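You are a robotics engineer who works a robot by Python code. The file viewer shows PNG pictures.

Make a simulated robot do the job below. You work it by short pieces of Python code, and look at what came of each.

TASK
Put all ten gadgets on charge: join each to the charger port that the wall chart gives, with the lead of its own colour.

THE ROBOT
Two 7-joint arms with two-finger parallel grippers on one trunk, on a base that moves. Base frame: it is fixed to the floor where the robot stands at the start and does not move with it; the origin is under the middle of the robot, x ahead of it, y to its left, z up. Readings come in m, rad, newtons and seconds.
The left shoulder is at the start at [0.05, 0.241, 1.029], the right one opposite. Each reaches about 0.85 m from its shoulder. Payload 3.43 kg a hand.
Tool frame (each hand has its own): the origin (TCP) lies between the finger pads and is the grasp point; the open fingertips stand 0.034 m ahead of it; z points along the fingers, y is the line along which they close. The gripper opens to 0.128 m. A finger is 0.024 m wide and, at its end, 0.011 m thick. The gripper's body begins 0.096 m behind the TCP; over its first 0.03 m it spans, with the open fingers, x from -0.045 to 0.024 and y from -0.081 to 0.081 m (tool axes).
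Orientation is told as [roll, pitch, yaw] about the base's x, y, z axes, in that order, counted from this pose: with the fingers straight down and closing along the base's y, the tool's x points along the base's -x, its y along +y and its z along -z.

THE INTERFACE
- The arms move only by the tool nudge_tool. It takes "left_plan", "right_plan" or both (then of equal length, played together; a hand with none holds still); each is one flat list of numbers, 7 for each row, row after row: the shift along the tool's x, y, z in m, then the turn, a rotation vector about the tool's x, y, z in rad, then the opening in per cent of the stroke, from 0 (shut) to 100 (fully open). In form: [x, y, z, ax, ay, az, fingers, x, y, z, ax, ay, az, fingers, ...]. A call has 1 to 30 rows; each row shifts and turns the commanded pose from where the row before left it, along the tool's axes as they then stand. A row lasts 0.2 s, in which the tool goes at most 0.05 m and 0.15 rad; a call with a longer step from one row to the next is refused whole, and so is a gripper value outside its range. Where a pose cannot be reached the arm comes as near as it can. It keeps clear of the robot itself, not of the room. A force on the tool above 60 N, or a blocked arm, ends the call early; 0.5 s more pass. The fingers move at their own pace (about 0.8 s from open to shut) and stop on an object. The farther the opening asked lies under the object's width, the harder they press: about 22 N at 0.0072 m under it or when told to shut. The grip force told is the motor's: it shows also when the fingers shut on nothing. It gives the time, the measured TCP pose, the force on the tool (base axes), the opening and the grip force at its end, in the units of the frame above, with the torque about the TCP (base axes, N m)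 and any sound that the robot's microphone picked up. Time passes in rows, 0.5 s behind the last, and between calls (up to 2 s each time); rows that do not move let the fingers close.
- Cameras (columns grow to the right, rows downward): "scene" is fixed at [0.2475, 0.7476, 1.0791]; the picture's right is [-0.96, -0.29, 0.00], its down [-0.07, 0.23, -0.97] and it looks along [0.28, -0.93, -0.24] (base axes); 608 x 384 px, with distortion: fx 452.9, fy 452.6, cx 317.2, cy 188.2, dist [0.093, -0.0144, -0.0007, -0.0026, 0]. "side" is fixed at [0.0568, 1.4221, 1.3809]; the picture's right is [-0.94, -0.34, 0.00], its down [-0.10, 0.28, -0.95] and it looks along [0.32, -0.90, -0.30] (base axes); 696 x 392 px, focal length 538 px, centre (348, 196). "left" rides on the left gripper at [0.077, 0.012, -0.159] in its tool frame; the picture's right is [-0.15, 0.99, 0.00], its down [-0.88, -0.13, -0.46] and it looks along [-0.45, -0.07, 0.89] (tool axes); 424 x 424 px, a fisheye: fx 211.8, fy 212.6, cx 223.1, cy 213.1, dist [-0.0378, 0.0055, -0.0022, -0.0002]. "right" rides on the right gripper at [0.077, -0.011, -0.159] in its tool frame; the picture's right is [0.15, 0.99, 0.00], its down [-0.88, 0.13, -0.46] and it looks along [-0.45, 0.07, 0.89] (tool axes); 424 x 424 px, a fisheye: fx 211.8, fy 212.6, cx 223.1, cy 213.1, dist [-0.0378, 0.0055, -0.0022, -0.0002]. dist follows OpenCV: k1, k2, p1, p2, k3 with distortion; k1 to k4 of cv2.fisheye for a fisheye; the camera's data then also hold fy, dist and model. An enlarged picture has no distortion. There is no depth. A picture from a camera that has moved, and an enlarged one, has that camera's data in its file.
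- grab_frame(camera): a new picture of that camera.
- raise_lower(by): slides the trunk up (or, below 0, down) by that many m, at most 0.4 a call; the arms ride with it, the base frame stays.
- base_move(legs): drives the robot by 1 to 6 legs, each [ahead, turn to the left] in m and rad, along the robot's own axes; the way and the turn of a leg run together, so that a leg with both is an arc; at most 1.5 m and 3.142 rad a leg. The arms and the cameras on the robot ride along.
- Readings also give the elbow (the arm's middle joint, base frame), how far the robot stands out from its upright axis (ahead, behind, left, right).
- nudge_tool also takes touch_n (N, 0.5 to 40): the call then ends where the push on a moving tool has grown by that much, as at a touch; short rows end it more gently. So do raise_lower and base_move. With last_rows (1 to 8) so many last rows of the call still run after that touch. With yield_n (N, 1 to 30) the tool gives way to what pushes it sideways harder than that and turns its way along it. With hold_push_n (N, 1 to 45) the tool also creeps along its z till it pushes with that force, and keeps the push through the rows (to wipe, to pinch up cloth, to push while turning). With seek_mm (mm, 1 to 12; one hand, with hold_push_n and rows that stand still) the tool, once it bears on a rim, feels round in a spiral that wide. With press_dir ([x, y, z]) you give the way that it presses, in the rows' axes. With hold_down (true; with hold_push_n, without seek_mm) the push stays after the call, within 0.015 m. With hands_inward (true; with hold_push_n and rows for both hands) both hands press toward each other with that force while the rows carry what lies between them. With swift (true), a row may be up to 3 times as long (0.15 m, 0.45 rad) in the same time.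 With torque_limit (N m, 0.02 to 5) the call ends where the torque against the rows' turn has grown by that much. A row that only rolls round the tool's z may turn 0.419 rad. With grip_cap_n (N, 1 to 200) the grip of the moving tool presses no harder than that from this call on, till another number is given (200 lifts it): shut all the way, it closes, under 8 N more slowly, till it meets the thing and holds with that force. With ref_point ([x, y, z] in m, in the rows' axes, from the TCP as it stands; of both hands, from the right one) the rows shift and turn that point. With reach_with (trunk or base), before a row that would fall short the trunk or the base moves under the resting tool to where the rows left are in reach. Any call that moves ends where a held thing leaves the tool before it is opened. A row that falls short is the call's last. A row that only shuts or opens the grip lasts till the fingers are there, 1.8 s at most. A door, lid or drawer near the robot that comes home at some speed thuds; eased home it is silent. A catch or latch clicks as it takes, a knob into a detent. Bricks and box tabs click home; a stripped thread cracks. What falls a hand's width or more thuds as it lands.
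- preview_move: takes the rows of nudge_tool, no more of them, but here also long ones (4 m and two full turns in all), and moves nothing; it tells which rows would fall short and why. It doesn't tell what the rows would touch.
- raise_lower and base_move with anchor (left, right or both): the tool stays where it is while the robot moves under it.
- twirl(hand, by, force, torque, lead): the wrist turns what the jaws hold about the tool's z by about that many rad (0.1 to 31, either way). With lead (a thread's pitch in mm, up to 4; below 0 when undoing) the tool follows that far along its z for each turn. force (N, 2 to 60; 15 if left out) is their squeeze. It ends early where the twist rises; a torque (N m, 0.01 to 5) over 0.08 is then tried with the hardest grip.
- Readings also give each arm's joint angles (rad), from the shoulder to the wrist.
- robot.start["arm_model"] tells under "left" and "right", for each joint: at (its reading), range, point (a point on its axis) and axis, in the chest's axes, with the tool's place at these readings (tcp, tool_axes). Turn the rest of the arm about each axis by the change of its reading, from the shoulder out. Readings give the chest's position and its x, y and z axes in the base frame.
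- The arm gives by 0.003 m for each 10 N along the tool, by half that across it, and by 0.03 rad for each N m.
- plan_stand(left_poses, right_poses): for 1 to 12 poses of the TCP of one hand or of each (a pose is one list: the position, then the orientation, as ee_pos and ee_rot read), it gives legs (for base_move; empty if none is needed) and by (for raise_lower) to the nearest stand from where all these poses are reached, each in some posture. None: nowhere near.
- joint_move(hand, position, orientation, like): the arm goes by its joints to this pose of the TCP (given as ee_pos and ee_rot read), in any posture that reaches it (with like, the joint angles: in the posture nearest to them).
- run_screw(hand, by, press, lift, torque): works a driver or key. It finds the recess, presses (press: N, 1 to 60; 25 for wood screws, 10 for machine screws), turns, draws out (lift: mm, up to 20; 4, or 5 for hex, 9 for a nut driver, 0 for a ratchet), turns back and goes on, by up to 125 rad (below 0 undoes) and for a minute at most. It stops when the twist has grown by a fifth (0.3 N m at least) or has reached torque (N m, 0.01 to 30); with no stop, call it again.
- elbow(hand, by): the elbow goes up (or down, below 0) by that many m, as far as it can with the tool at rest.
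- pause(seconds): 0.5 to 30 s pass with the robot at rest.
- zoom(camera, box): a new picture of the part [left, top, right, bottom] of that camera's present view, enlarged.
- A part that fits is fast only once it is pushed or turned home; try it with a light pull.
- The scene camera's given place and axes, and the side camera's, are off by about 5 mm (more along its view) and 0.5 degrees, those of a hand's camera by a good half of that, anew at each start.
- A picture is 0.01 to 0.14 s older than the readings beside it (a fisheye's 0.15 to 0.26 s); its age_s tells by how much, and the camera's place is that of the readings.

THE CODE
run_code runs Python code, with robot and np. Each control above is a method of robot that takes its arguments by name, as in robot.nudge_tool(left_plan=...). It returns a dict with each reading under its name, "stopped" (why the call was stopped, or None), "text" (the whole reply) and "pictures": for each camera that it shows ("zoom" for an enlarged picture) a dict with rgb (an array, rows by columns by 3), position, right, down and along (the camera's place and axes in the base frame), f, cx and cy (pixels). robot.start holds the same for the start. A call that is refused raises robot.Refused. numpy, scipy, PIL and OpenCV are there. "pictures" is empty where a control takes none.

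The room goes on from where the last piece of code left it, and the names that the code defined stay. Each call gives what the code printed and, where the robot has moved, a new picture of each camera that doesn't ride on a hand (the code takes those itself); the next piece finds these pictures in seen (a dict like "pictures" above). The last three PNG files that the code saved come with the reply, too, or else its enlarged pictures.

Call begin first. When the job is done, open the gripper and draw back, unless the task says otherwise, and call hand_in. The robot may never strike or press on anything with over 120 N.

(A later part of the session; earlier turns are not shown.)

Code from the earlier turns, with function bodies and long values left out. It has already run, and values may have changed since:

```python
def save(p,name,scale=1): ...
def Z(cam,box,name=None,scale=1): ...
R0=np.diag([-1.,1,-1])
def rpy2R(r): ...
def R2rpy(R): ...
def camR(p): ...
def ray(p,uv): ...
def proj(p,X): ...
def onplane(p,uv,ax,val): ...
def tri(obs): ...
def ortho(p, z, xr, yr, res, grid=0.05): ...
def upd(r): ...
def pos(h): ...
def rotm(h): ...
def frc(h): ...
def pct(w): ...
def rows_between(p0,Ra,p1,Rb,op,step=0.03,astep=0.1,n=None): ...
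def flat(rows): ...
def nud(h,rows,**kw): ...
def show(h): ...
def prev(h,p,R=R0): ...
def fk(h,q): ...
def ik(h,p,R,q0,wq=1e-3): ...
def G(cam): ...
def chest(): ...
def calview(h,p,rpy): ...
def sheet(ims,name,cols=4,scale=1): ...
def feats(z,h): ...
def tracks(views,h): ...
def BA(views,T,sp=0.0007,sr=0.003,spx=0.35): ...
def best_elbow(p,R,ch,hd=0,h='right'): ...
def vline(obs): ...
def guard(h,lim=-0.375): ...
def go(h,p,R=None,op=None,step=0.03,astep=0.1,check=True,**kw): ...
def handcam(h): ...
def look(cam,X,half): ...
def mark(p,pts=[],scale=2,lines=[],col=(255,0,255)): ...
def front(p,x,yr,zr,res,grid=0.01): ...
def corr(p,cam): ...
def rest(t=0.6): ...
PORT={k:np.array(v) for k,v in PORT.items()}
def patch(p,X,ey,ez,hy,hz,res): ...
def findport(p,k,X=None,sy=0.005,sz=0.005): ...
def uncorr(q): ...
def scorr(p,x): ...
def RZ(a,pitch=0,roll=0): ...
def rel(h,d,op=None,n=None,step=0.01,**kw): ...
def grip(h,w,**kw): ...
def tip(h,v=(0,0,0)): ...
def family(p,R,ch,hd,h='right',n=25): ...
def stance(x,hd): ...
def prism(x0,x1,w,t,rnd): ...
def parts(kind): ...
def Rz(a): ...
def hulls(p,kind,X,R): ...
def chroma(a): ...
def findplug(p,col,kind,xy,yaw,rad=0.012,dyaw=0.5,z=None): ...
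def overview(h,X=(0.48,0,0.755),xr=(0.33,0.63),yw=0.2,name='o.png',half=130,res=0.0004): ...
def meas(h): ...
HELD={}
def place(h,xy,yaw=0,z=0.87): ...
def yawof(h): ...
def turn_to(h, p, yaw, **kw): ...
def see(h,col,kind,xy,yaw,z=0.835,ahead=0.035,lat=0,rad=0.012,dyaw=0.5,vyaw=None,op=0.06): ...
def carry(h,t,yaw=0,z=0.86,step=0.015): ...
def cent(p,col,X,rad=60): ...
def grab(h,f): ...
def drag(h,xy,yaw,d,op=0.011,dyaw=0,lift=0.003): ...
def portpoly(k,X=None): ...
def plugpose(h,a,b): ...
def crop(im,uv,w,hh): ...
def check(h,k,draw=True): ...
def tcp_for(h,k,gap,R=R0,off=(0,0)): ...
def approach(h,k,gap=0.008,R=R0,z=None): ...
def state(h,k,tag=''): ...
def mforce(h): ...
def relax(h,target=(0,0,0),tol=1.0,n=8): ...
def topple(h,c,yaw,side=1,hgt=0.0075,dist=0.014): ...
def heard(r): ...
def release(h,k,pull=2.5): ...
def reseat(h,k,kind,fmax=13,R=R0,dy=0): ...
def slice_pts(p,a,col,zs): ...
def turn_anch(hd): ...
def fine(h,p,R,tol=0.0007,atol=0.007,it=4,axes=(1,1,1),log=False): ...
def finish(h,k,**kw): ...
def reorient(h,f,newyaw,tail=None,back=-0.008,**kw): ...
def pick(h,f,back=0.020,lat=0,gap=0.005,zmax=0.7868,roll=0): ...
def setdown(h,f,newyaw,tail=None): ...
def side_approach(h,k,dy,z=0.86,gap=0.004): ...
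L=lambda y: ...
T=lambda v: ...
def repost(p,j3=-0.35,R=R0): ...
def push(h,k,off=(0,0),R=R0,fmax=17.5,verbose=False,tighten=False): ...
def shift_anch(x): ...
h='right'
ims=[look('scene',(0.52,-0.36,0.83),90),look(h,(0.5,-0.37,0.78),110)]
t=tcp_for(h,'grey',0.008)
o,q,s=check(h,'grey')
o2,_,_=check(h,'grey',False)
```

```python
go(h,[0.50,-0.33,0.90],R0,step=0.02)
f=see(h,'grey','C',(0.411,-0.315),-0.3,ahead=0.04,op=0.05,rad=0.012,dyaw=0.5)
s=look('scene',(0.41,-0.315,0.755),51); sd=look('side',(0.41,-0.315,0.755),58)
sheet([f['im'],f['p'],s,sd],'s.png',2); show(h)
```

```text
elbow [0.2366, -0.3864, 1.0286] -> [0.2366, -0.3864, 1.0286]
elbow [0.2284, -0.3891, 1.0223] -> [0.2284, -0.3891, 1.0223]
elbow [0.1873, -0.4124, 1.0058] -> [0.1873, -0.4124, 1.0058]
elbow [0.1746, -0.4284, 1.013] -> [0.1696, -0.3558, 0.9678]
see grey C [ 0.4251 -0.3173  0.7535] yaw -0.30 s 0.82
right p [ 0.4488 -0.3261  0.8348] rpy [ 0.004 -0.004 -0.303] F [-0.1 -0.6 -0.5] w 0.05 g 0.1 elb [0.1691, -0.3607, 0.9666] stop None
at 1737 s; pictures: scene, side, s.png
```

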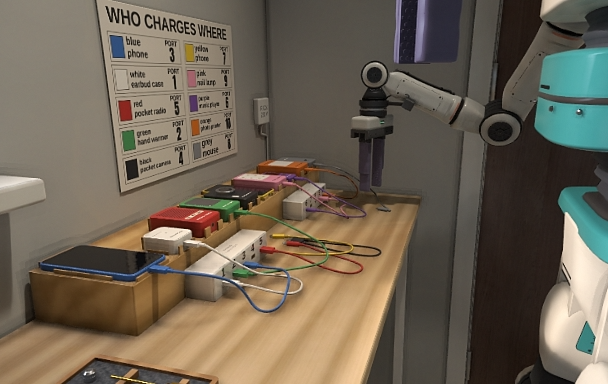

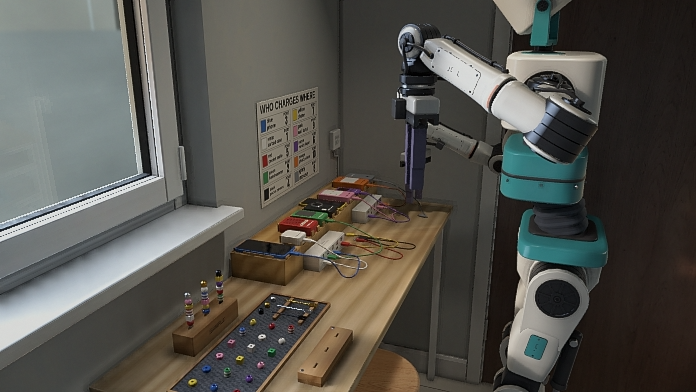

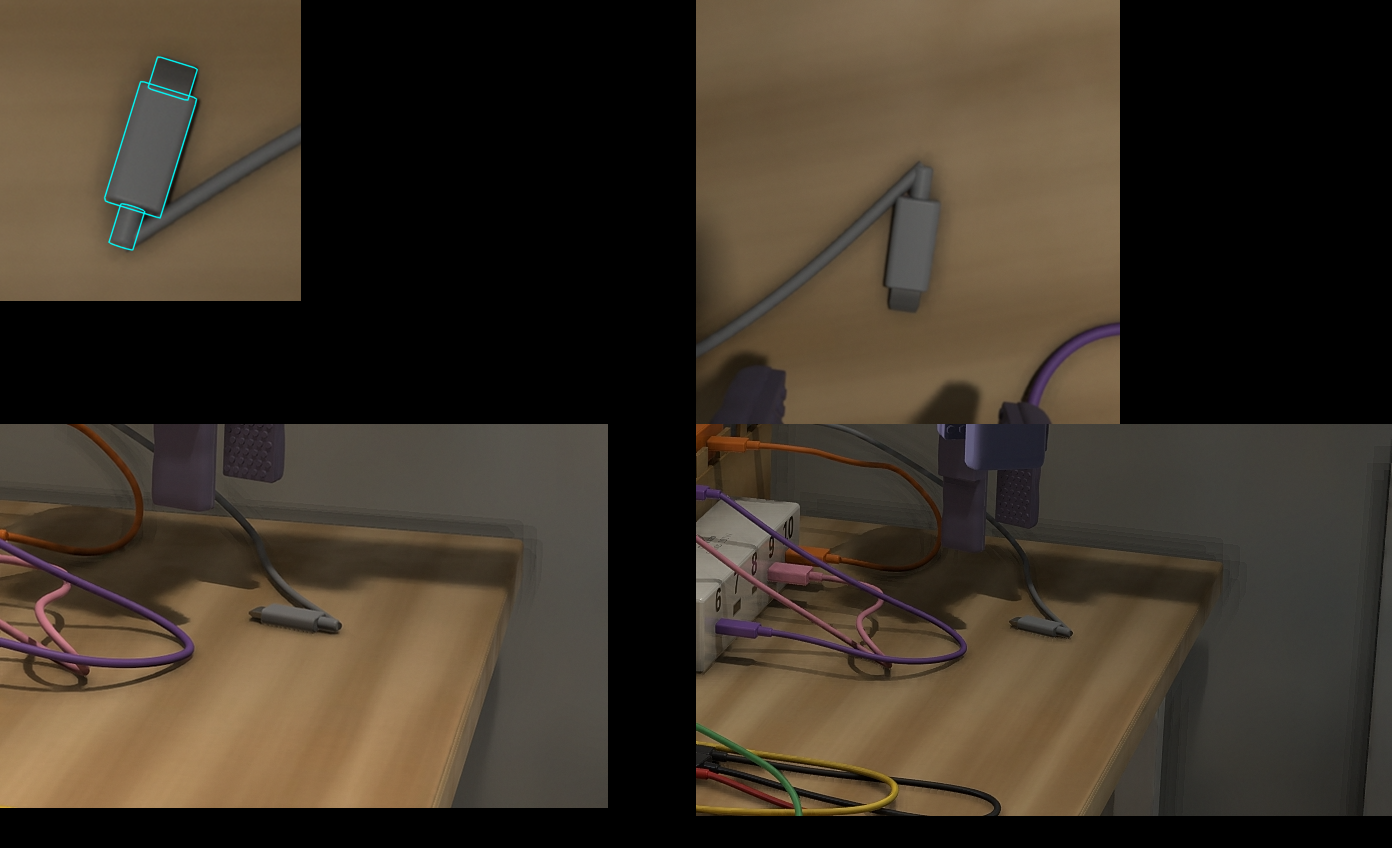

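```python
shift_anch(-0.075); show(h)
f=see(h,'grey','C',(0.413,-0.314),-0.3,ahead=0.04,op=0.05,rad=0.008,dyaw=0.2)
pick(h,f,back=-0.001,gap=0.004); show(h)
c=setdown(h,f,1.0); show(h)
f=see(h,'grey','C',c,1.0,ahead=0.03,op=0.05,rad=0.01,dyaw=0.5)
s=look('scene',(0.41,-0.315,0.755),51)
sheet([f['im'],f['p'],s],'s.png',3); show(h)
```

```text
None [-0.0763, 0.0011, 1.2293] [0.1531, -0.3406, 0.9993]
right p [ 0.4484 -0.3252  0.8355] rpy [ 0.002 -0.002 -0.306] F [-0.1 -0.2  0.6] w 0.05 g 0.1 elb [0.1531, -0.3406, 0.9993] stop None
see grey C [ 0.4249 -0.3177  0.7535] yaw -0.30 s 0.82
down [ 0.4262 -0.3176  0.7867] err [0.0004 0.0005] touch
grip w 0.0111 o [0.001  0.     0.0333]
right p [ 0.4265 -0.3175  0.7995] rpy [ 0.     0.001 -0.298] F [-0.6  0.1 -0.5] w 0.011 g 22.2 elb [0.1298, -0.3352, 0.9811] stop None
elbow [0.1273, -0.3781, 0.9998] -> [0.1223, -0.3016, 0.9649]
placed [ 0.4116 -0.2805  0.788 ]
right p [ 0.4113 -0.2789  0.8568] rpy [0.    0.002 0.995] F [ 0.1  0.8 -0.7] w 0.0169 g 0.0 elb [0.1378, -0.3267, 0.9839] stop None
see grey C [ 0.4107 -0.2803  0.7535] yaw 1.01 s 0.90
right p [ 0.4244 -0.2679  0.8335] rpy [0.001 0.002 1.004] F [-0.4  0.  -0.1] w 0.0498 g 0.0 elb [0.1491, -0.3698, 1.012] stop None
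at 1769 s; pictures: scene, side, s.png
```

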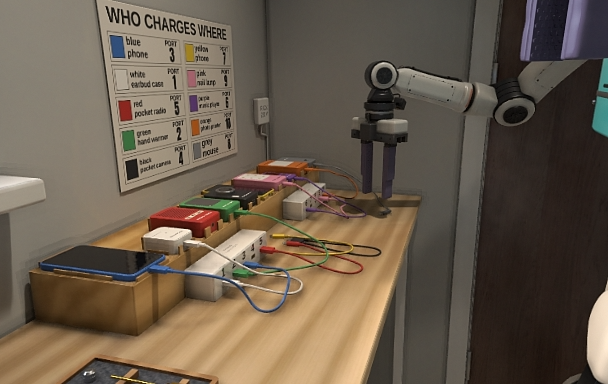

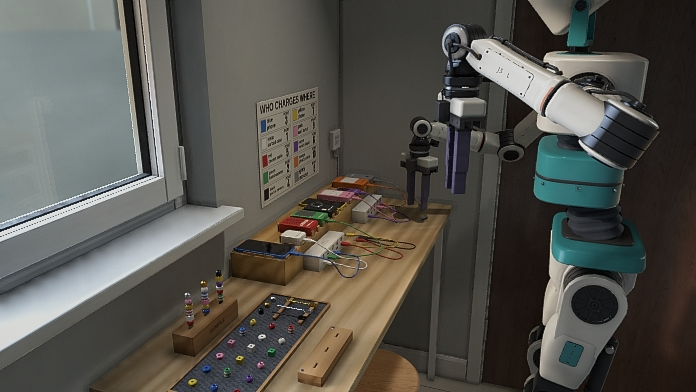

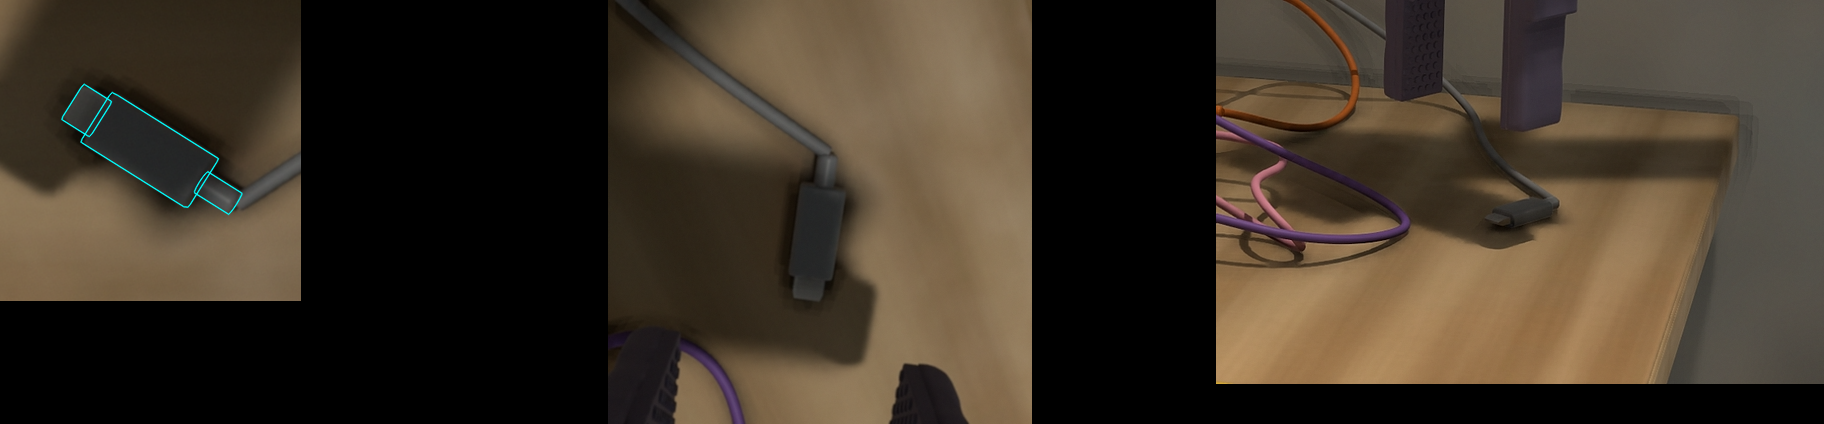

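```python
pick(h,f,back=0.019); show(h)
t=tcp_for(h,8,0.004); print(t)
carry(h,[0.45,-0.31],0.5,z=0.86)
carry(h,[0.50,-0.31],0.0,z=0.87); show(h)
shift_anch(-0.01)
carry(h,[t[0]-0.002,-0.306],0.0,z=0.86); show(h)
sheet([look('scene',(0.53,-0.29,0.79),60),look(h,(0.53,-0.29,0.78),80)],'s.png',2)
```

```text
elbow [0.125, -0.3978, 1.0049] -> [0.1228, -0.292, 0.9591]
down [ 0.4    -0.2972  0.7841] err [-0.0006 -0.0008] touch
grip w 0.0109 o [-0.0201  0.      0.0308]
right p [ 0.4007 -0.2975  0.7953] rpy [-0.001  0.002  1.01 ] F [ 1.3 -0.1 -0.3] w 0.0109 g 21.8 elb [0.1056, -0.2955, 0.9586] stop None
[ 0.5434 -0.2709  0.8018]
right p [ 0.5006 -0.3095  0.87  ] rpy [ 0.007 -0.002 -0.002] F [-0.6 -0.2 -0.8] w 0.0109 g 22.2 elb [0.2068, -0.3255, 1.0434] stop None
None [-0.0079, 0.0001, 1.2311] [0.2229, -0.3443, 1.0]
right p [ 0.5414 -0.3049  0.8622] rpy [-0.001  0.001  0.001] F [ 0.4 -0.4 -0.4] w 0.0109 g 21.3 elb [0.2524, -0.3264, 1.0189] stop None
at 1791 s; pictures: scene, side, s.png
```

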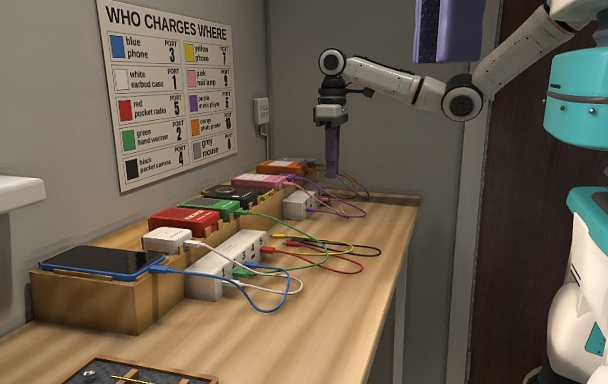

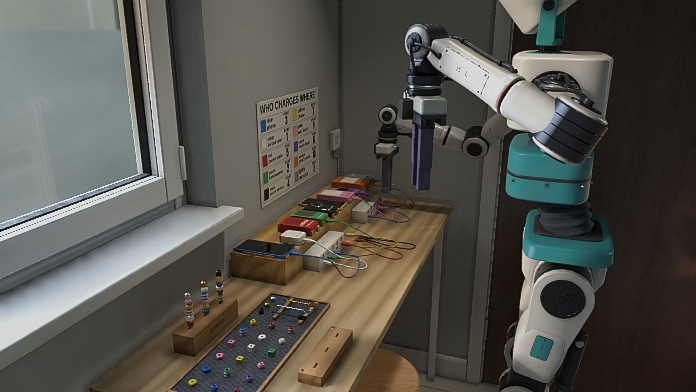

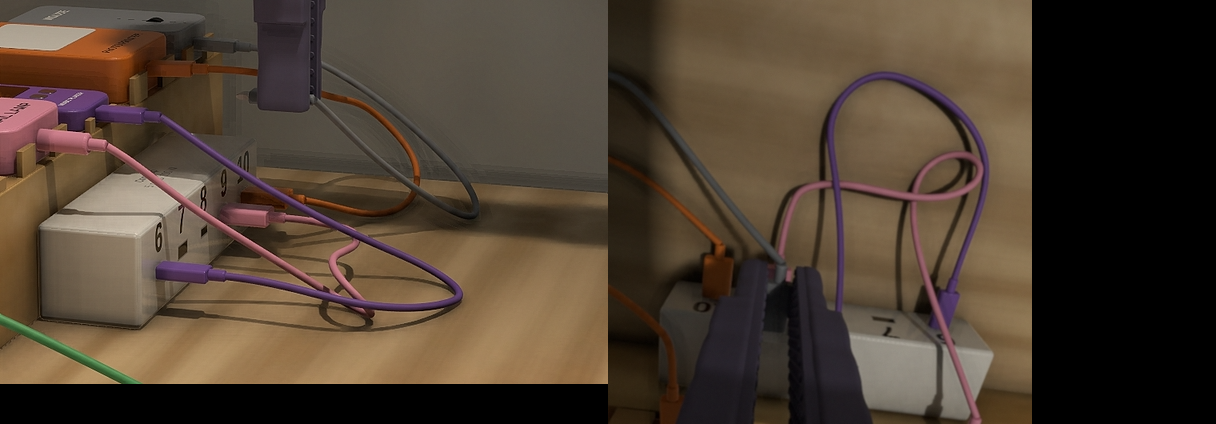

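```python
go(h,[t[0]-0.001,-0.302,0.8145],R0,step=0.006); show(h); i1=look('scene',(0.54,-0.28,0.79),51)
go(h,[t[0]-0.001,t[1],0.8135],R0,step=0.004); show(h)
go(h,t,R0,step=0.004); fine(h,t,R0,tol=0.0007); show(h)
o,q,s=check(h,8); o2,_,_=check(h,8,False); sheet(o+o2,'c.png',2)
sheet([i1,s,look(h,(0.53,-0.28,0.78),70)],'s.png',3)
```

```text
right p [ 0.543  -0.3007  0.8126] rpy [-0.001  0.001  0.001] F [0.2 0.5 0. ] w 0.0109 g 21.9 elb [0.2437, -0.3203, 1.0092] stop None
right p [ 0.5423 -0.2734  0.8125] rpy [-0.001  0.001 -0.001] F [ 0.2 -0.1 -0.4] w 0.0109 g 22.1 elb [0.2448, -0.3099, 1.0062] stop None
right p [ 0.5435 -0.2713  0.8017] rpy [-0.001  0.001  0.   ] F [0.  0.1 0.9] w 0.0109 g 22.5 elb [0.2467, -0.3063, 1.0056] stop None
shoulder-port mm [-10.6  -0.6  -0.2]
shoulder-port mm [-10.6  -0.7  -0.2]
at 1802 s; pictures: scene, side, c.png, s.png
```

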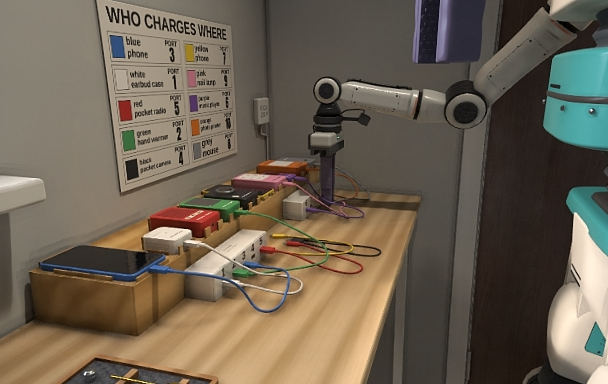

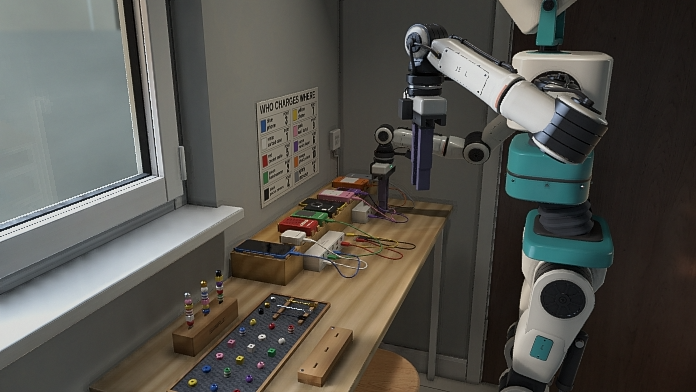

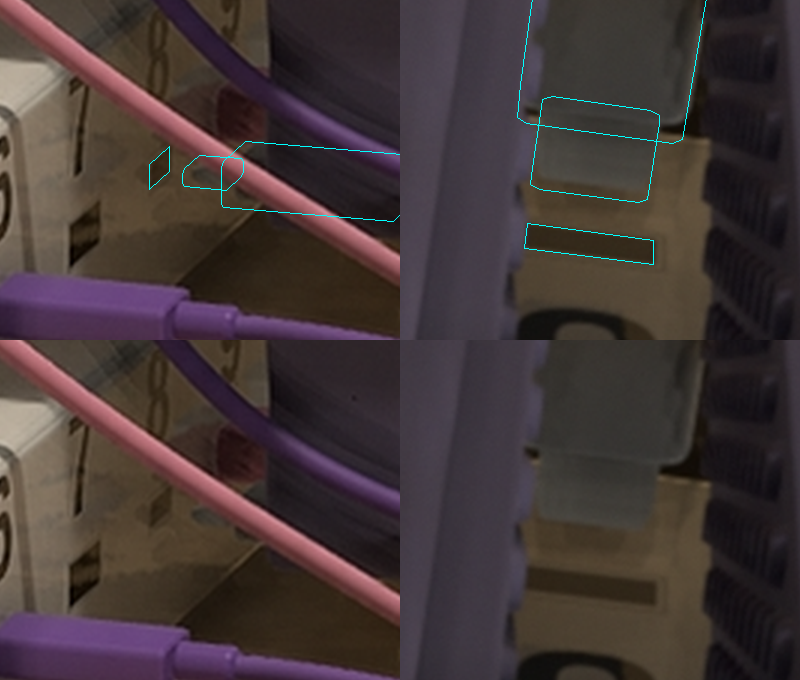

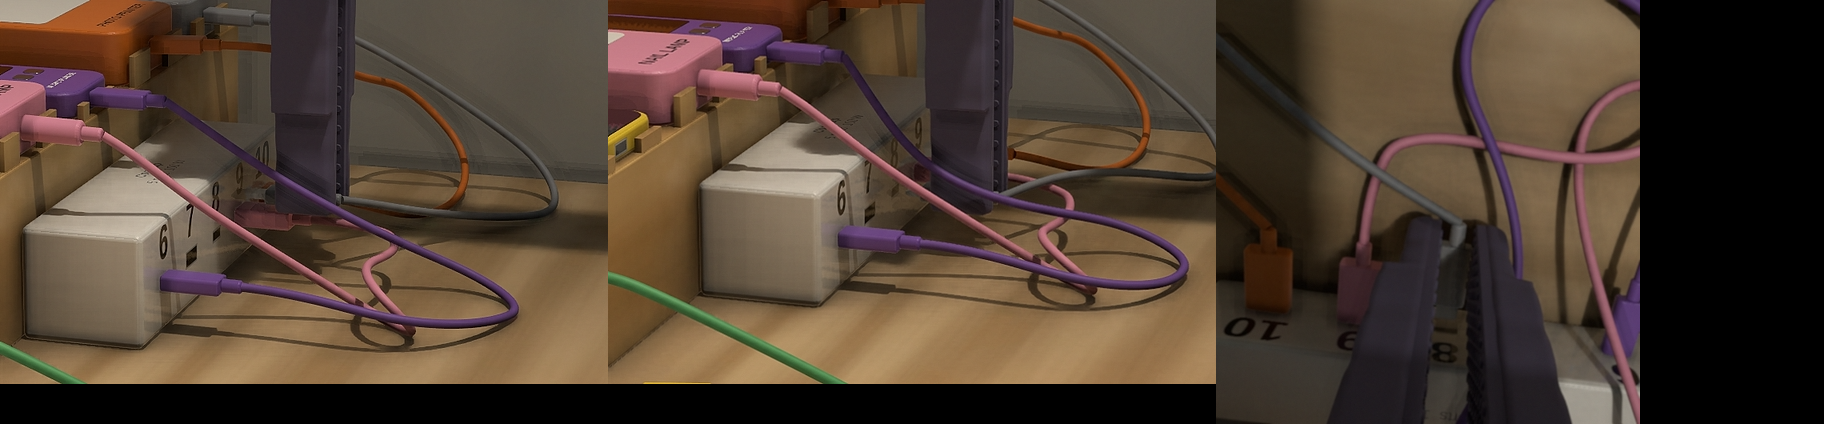

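```python
HELD[h]['o'][0]=-0.019
finish(h,8); show(h)
go(h,[0.53,-0.26,0.91],R0,step=0.015)
p=overview(h,X=(0.50,-0.28,0.765),xr=(0.38,0.63),yw=0.2,half=110)
sheet([look('scene',(0.54,-0.28,0.79),55),look('side',(0.54,-0.28,0.79),58)],'s.png',2)
```

```text
push 8 SNAP start err [ 0.4  0.3 -0. ] (-6.2,-0.2,-1.0|-1,-1,1) (-5.3,0.7,0.0|-3,-1,1) (-5.6,0.3,0.1|-6,-0,3) (-5.0,1.5,-0.8|-8,-1,4) (-3.5,-0.0,-0.3|-10,0,3) (-2.8,0.5,-0.5|-13,0,5) (-0.3,0.2,-0.6|-11,-0,4 snap) None
pull test F 2.9 moved 0.2 mm []
right p [ 0.5502 -0.2686  0.8646] rpy [0. 0. 0.] F [ 0.1 -0.2  0.6] w 0.0159 g 0.0 elb [0.2601, -0.3086, 1.0251] stop None
at 1831 s; pictures: scene, side, o.png, s.png
```

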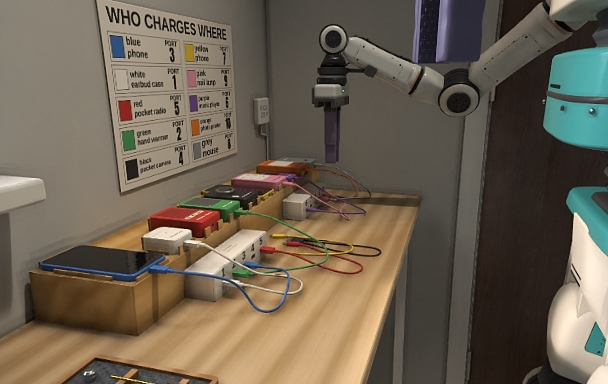

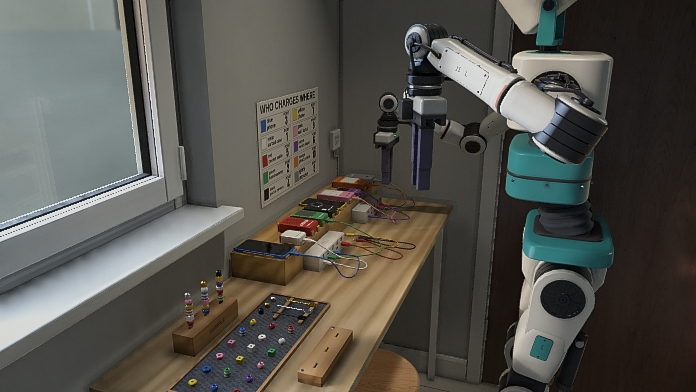

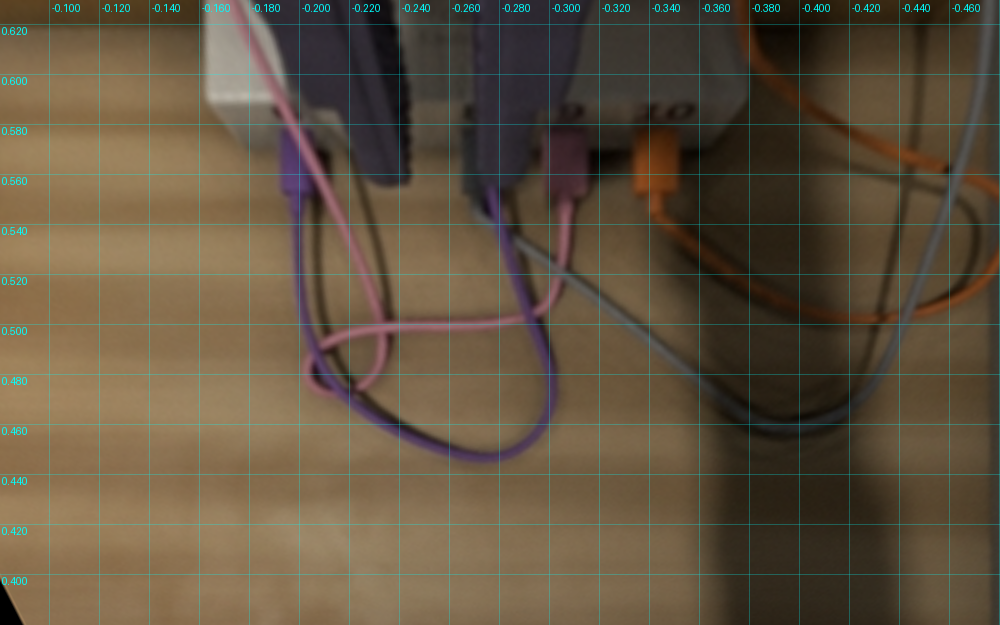

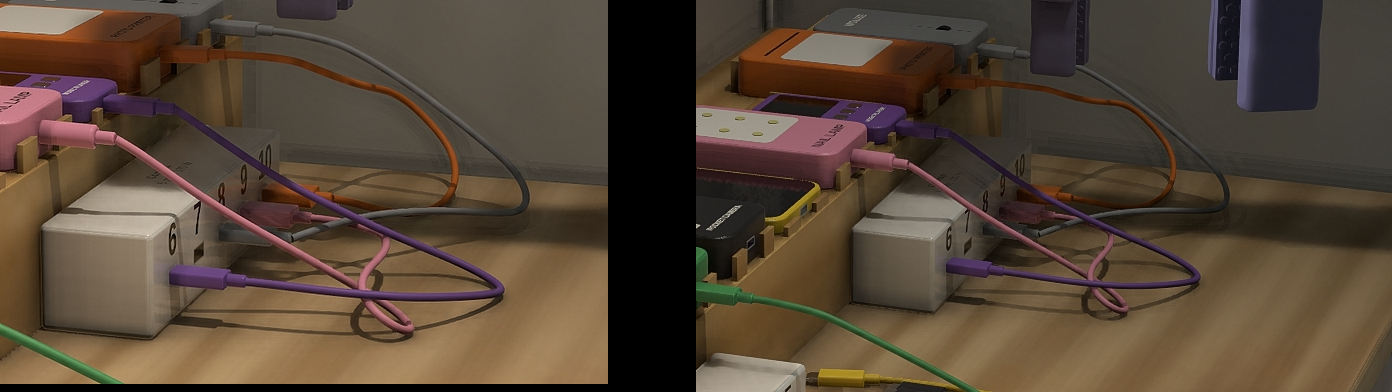

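```python
stance(0.007,0)
go(h,[0.56,-0.08,0.93],R0,op=pct(0.06),step=0.025); show(h)
p=overview(h,X=(0.50,-0.03,0.755),xr=(0.34,0.64),yw=0.18,half=110)
sheet([look('scene',(0.52,-0.02,0.76),65),look('side',(0.52,-0.02,0.76),58)],'s.png',2)
```

```text
stance [0.0082, -0.0002, -0.005] [0.0068, -0.0007, 1.2306]
right p [ 0.561  -0.0828  0.9308] rpy [-0.006  0.     0.002] F [ 0.1  0.  -0.2] w 0.0602 g 0.1 elb [0.3292, -0.2438, 1.0781] stop None
at 1839 s; pictures: scene, side, o.png, s.png
```

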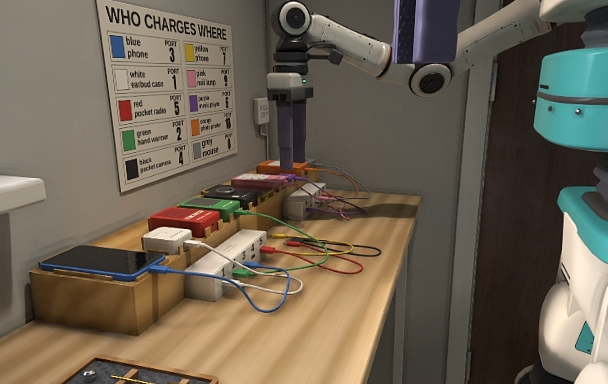

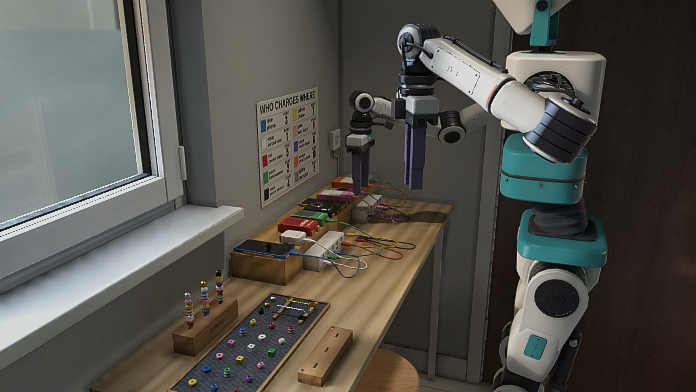

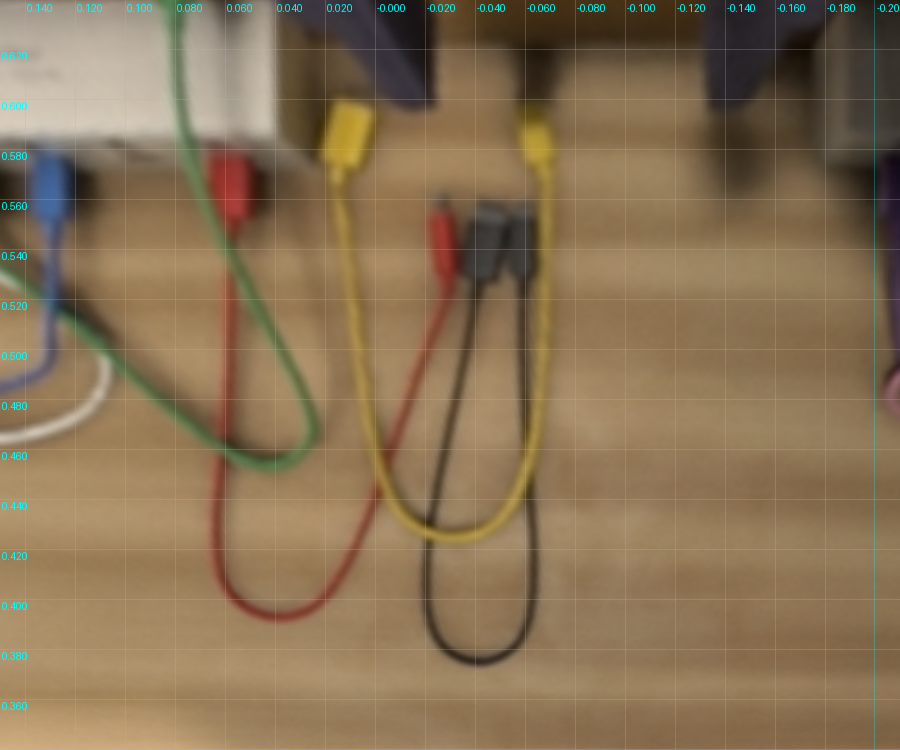

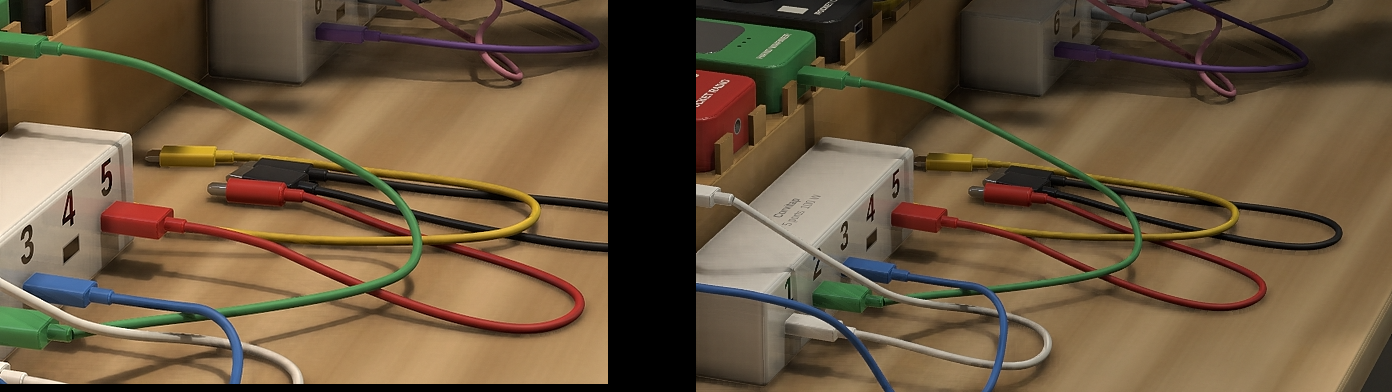

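```python
f=see(h,'yellow','C',(0.583,-0.064),0.1,z=0.845,ahead=0.005,op=0.05,rad=0.01,dyaw=0.4)
sheet([f['im'],f['p']],'s.png',2); show(h)
```

```text
see yellow C [ 0.5996 -0.0605  0.7535] yaw 0.26 s 0.86
right p [ 0.5849 -0.0653  0.8603] rpy [ 0.001 -0.005  0.1  ] F [0.5 0.6 0.1] w 0.05 g 0.0 elb [0.3224, -0.2209, 1.0774] stop None
at 1843 s; pictures: scene, side, s.png
```

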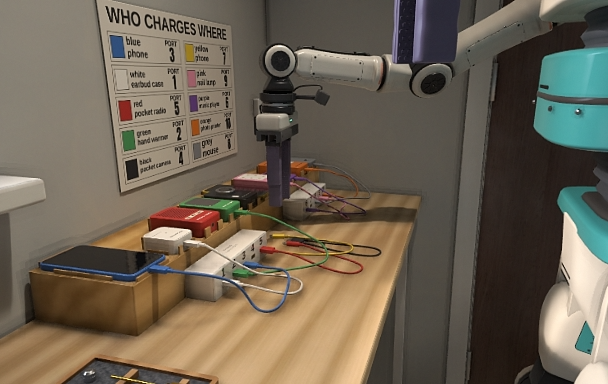

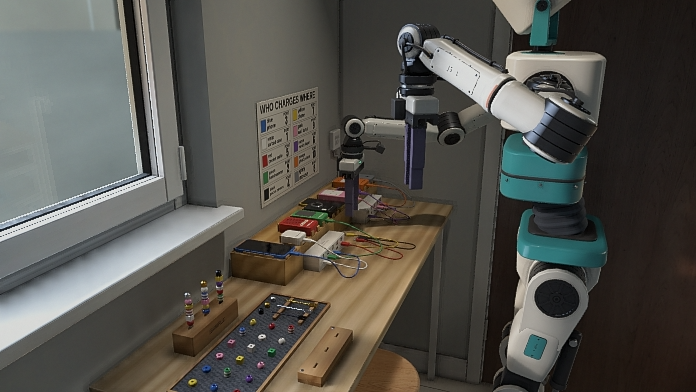

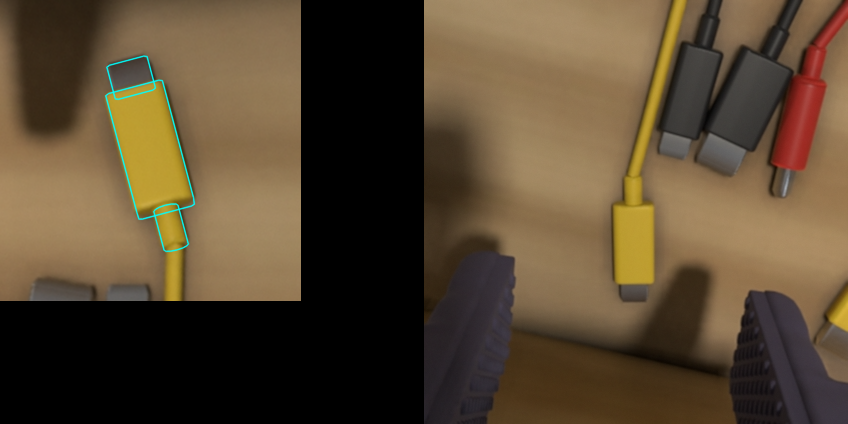

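```python
pick(h,f,back=0.0185); show(h)
go(h,[0.57,-0.07,0.83],RZ(0.2),step=0.008)
turn_to(h,[0.54,-0.105,0.875],0,step=0.008); rest(0.5)
sheet([look('scene',(0.53,-0.04,0.78),70),look(h,(0.51,-0.03,0.755),110)],'s.png',2)
```

```text
down [ 0.5824 -0.0661  0.7841] err [ 0.0007 -0.0008] touch
grip w 0.0109 o [-0.0169  0.      0.0308]
right p [ 0.5834 -0.0663  0.7971] rpy [ 0.001 -0.002  0.254] F [ 0.4 -0.7  0.1] w 0.0109 g 21.8 elb [0.3178, -0.2062, 1.0698] stop None
at 1859 s; pictures: scene, side, s.png
```

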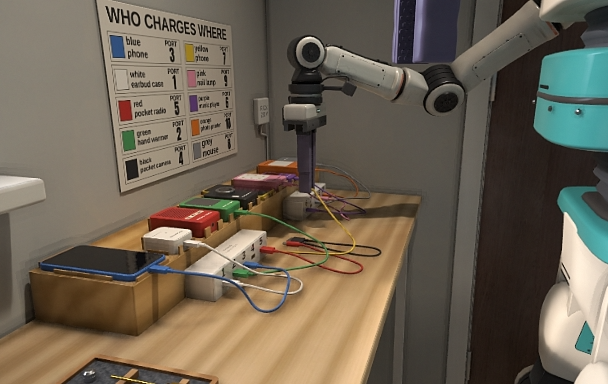

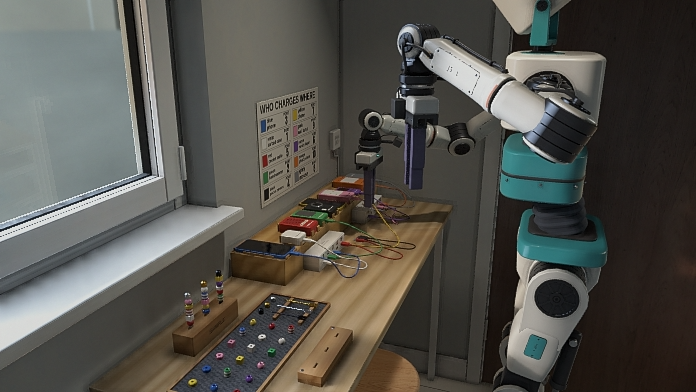

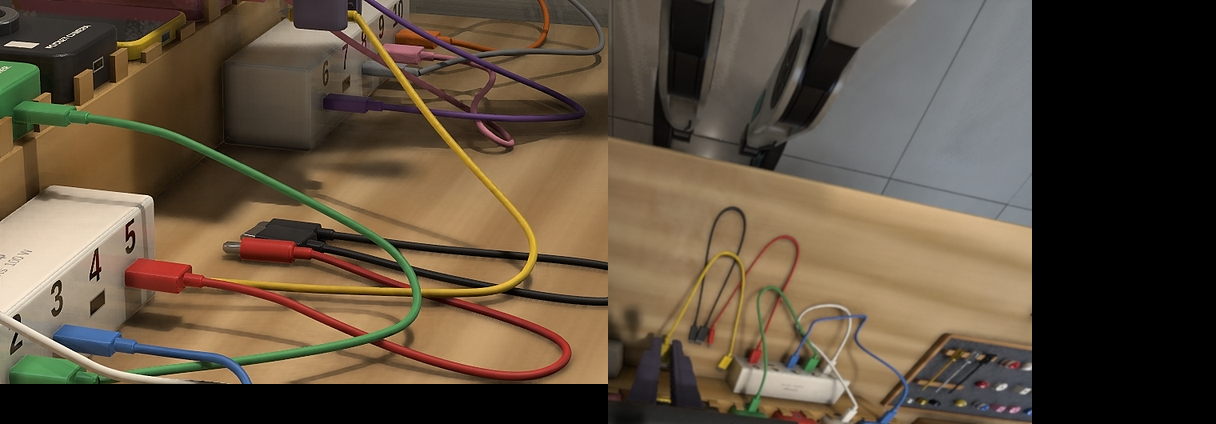

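```python
approach(h,'yellow',gap=0.008); show(h)
o,q,s=check(h,'yellow'); o2,_,_=check(h,'yellow',False); sheet(o+o2,'c.png',2)
sheet([s,look(h,PORT['yellow'],60),look(h,(0.53,-0.03,0.755),110)],'s.png',3)
```

```text
right p [ 0.5973 -0.1146  0.8561] rpy [-0.003 -0.002 -0.001] F [ 0.2  0.3 -0.2] w 0.0109 g 21.7 elb [0.3254, -0.2394, 1.0774] stop None
shoulder-port mm [-13.6   0.7   0.8]
shoulder-port mm [-13.6   0.7   0.8]
at 1868 s; pictures: scene, side, c.png, s.png
```

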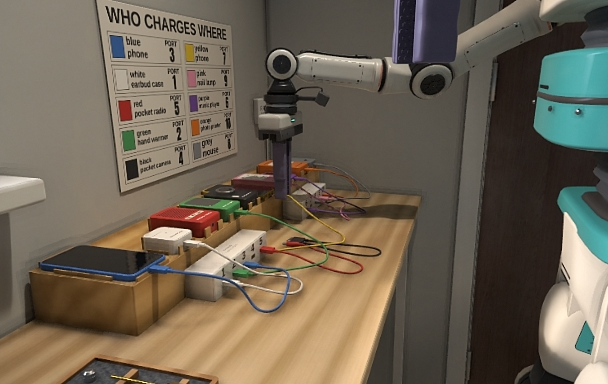

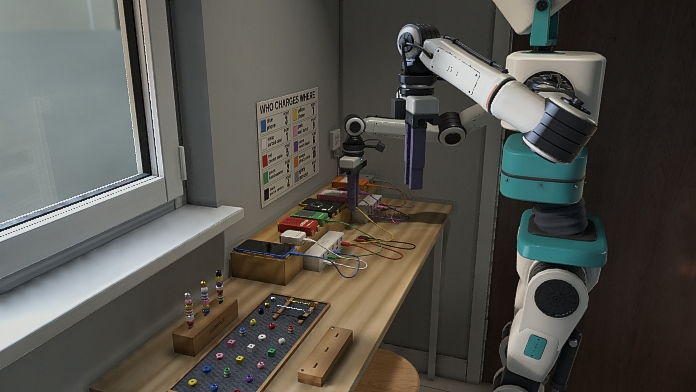

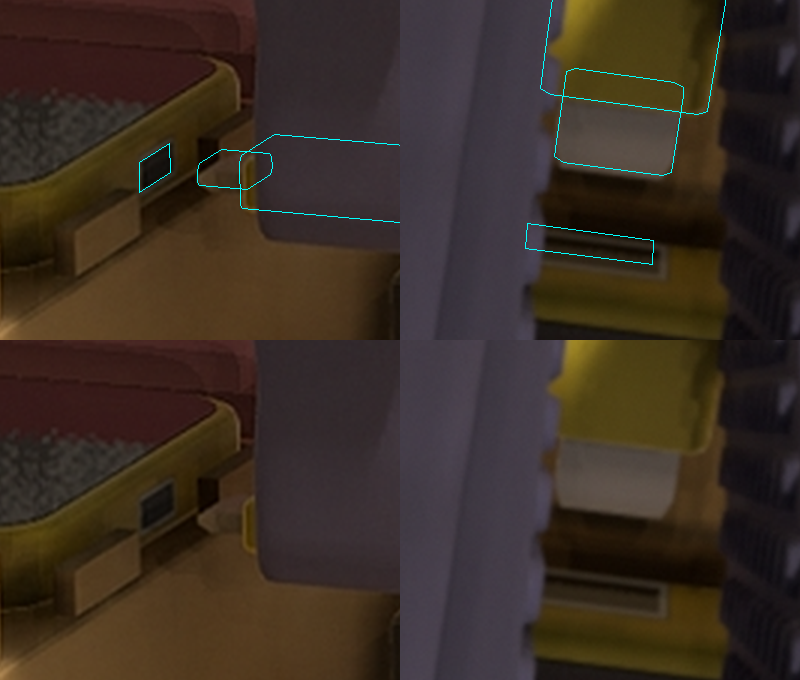

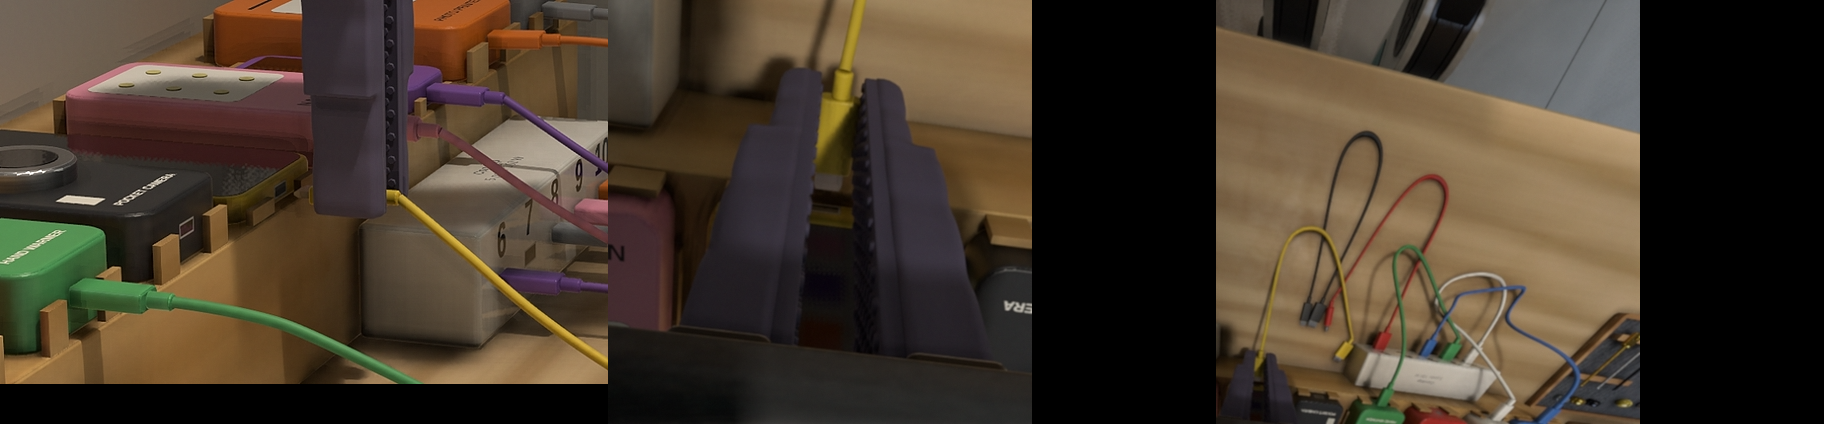

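```python
finish(h,'yellow',off=(0.0005,0.0003)); show(h)
go(h,[0.57,-0.06,0.93],R0,op=pct(0.06),step=0.02)
p=overview(h,X=(0.50,-0.03,0.755),xr=(0.34,0.64),yw=0.18,half=110)
sheet([look('scene',PORT['yellow'],51),look(h,(0.57,0.0,0.755),50)],'s.png',2)
```

```text
push yellow SNAP start err [-0.1  0.4  0.1] (-6.9,-1.5,0.3|-2,-0,-1) (-5.1,-1.0,-0.0|-4,1,-1) (-5.2,-1.5,-0.7|-7,0,-0) (-5.1,-1.3,-0.4|-9,2,2) (-3.9,-1.0,0.9|-9,0,-1) (-2.8,-0.9,-0.0|-12,0,1) (0.2,-0.1,-0.1|-10,0,1 snap) None
pull test F 1.7 moved -1.9 mm []
right p [ 0.6036 -0.1172  0.9175] rpy [-0.001 -0.006 -0.001] F [-0.6  0.3  0.1] w 0.016 g 0.1 elb [0.3372, -0.2396, 1.0996] stop None
at 1893 s; pictures: scene, side, o.png, s.png
```

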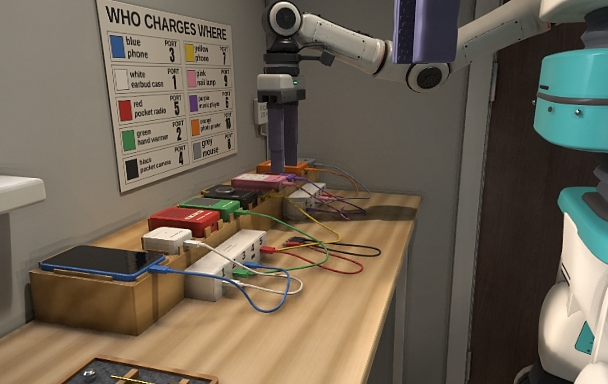

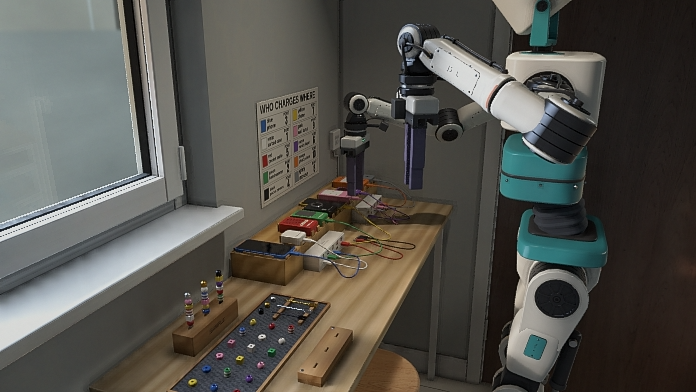

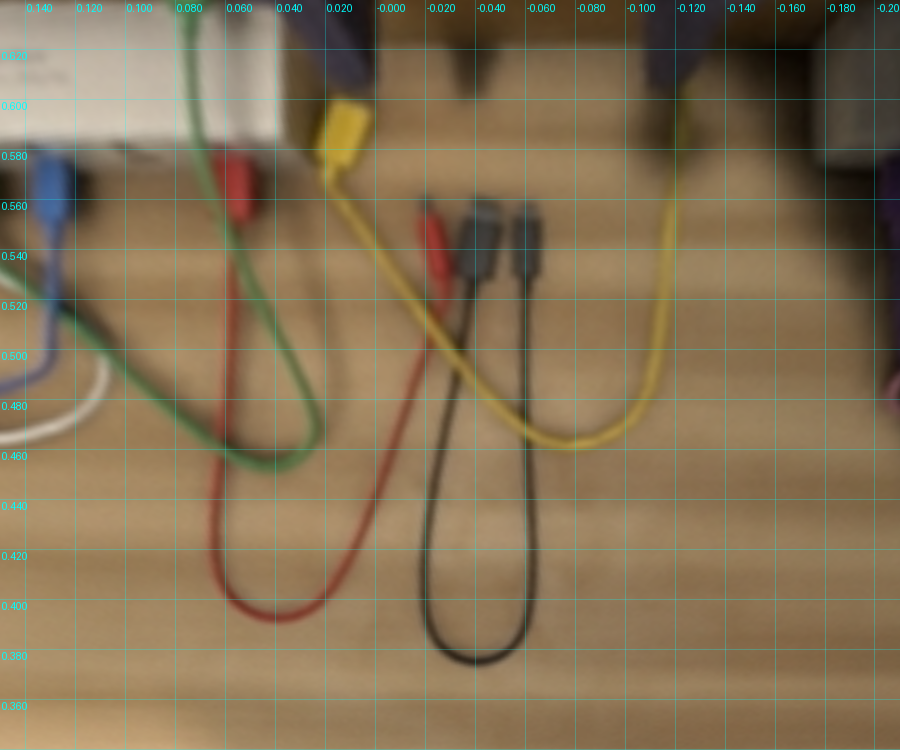

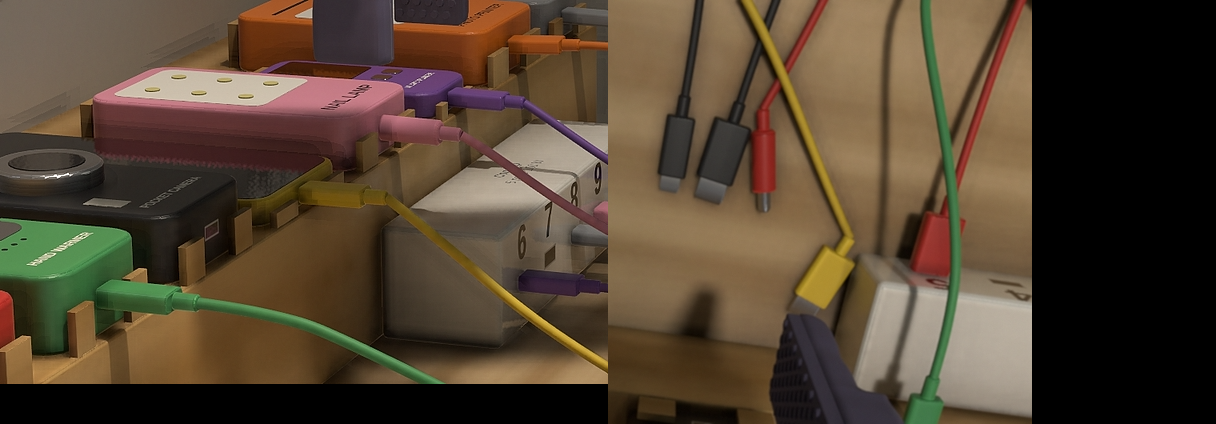

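```python
go(h,[0.555,-0.02,0.885],R0,op=pct(0.05),step=0.02); rest(0.5)
p=look(h,(0.56,0.005,0.755),60)
ortho(p,0.755,(0.49,0.62),(-0.07,0.07),0.0002,0.01).save('o.png')
sheet([look('side',(0.55,0.0,0.76),58)],'s.png',2); show(h)
```

```text
right p [ 0.5553 -0.0208  0.8858] rpy [-0.004  0.     0.001] F [0.5 0.2 0.1] w 0.05 g 0.1 elb [0.3188, -0.1969, 1.0725] stop None
at 1897 s; pictures: scene, side, o.png, s.png
```

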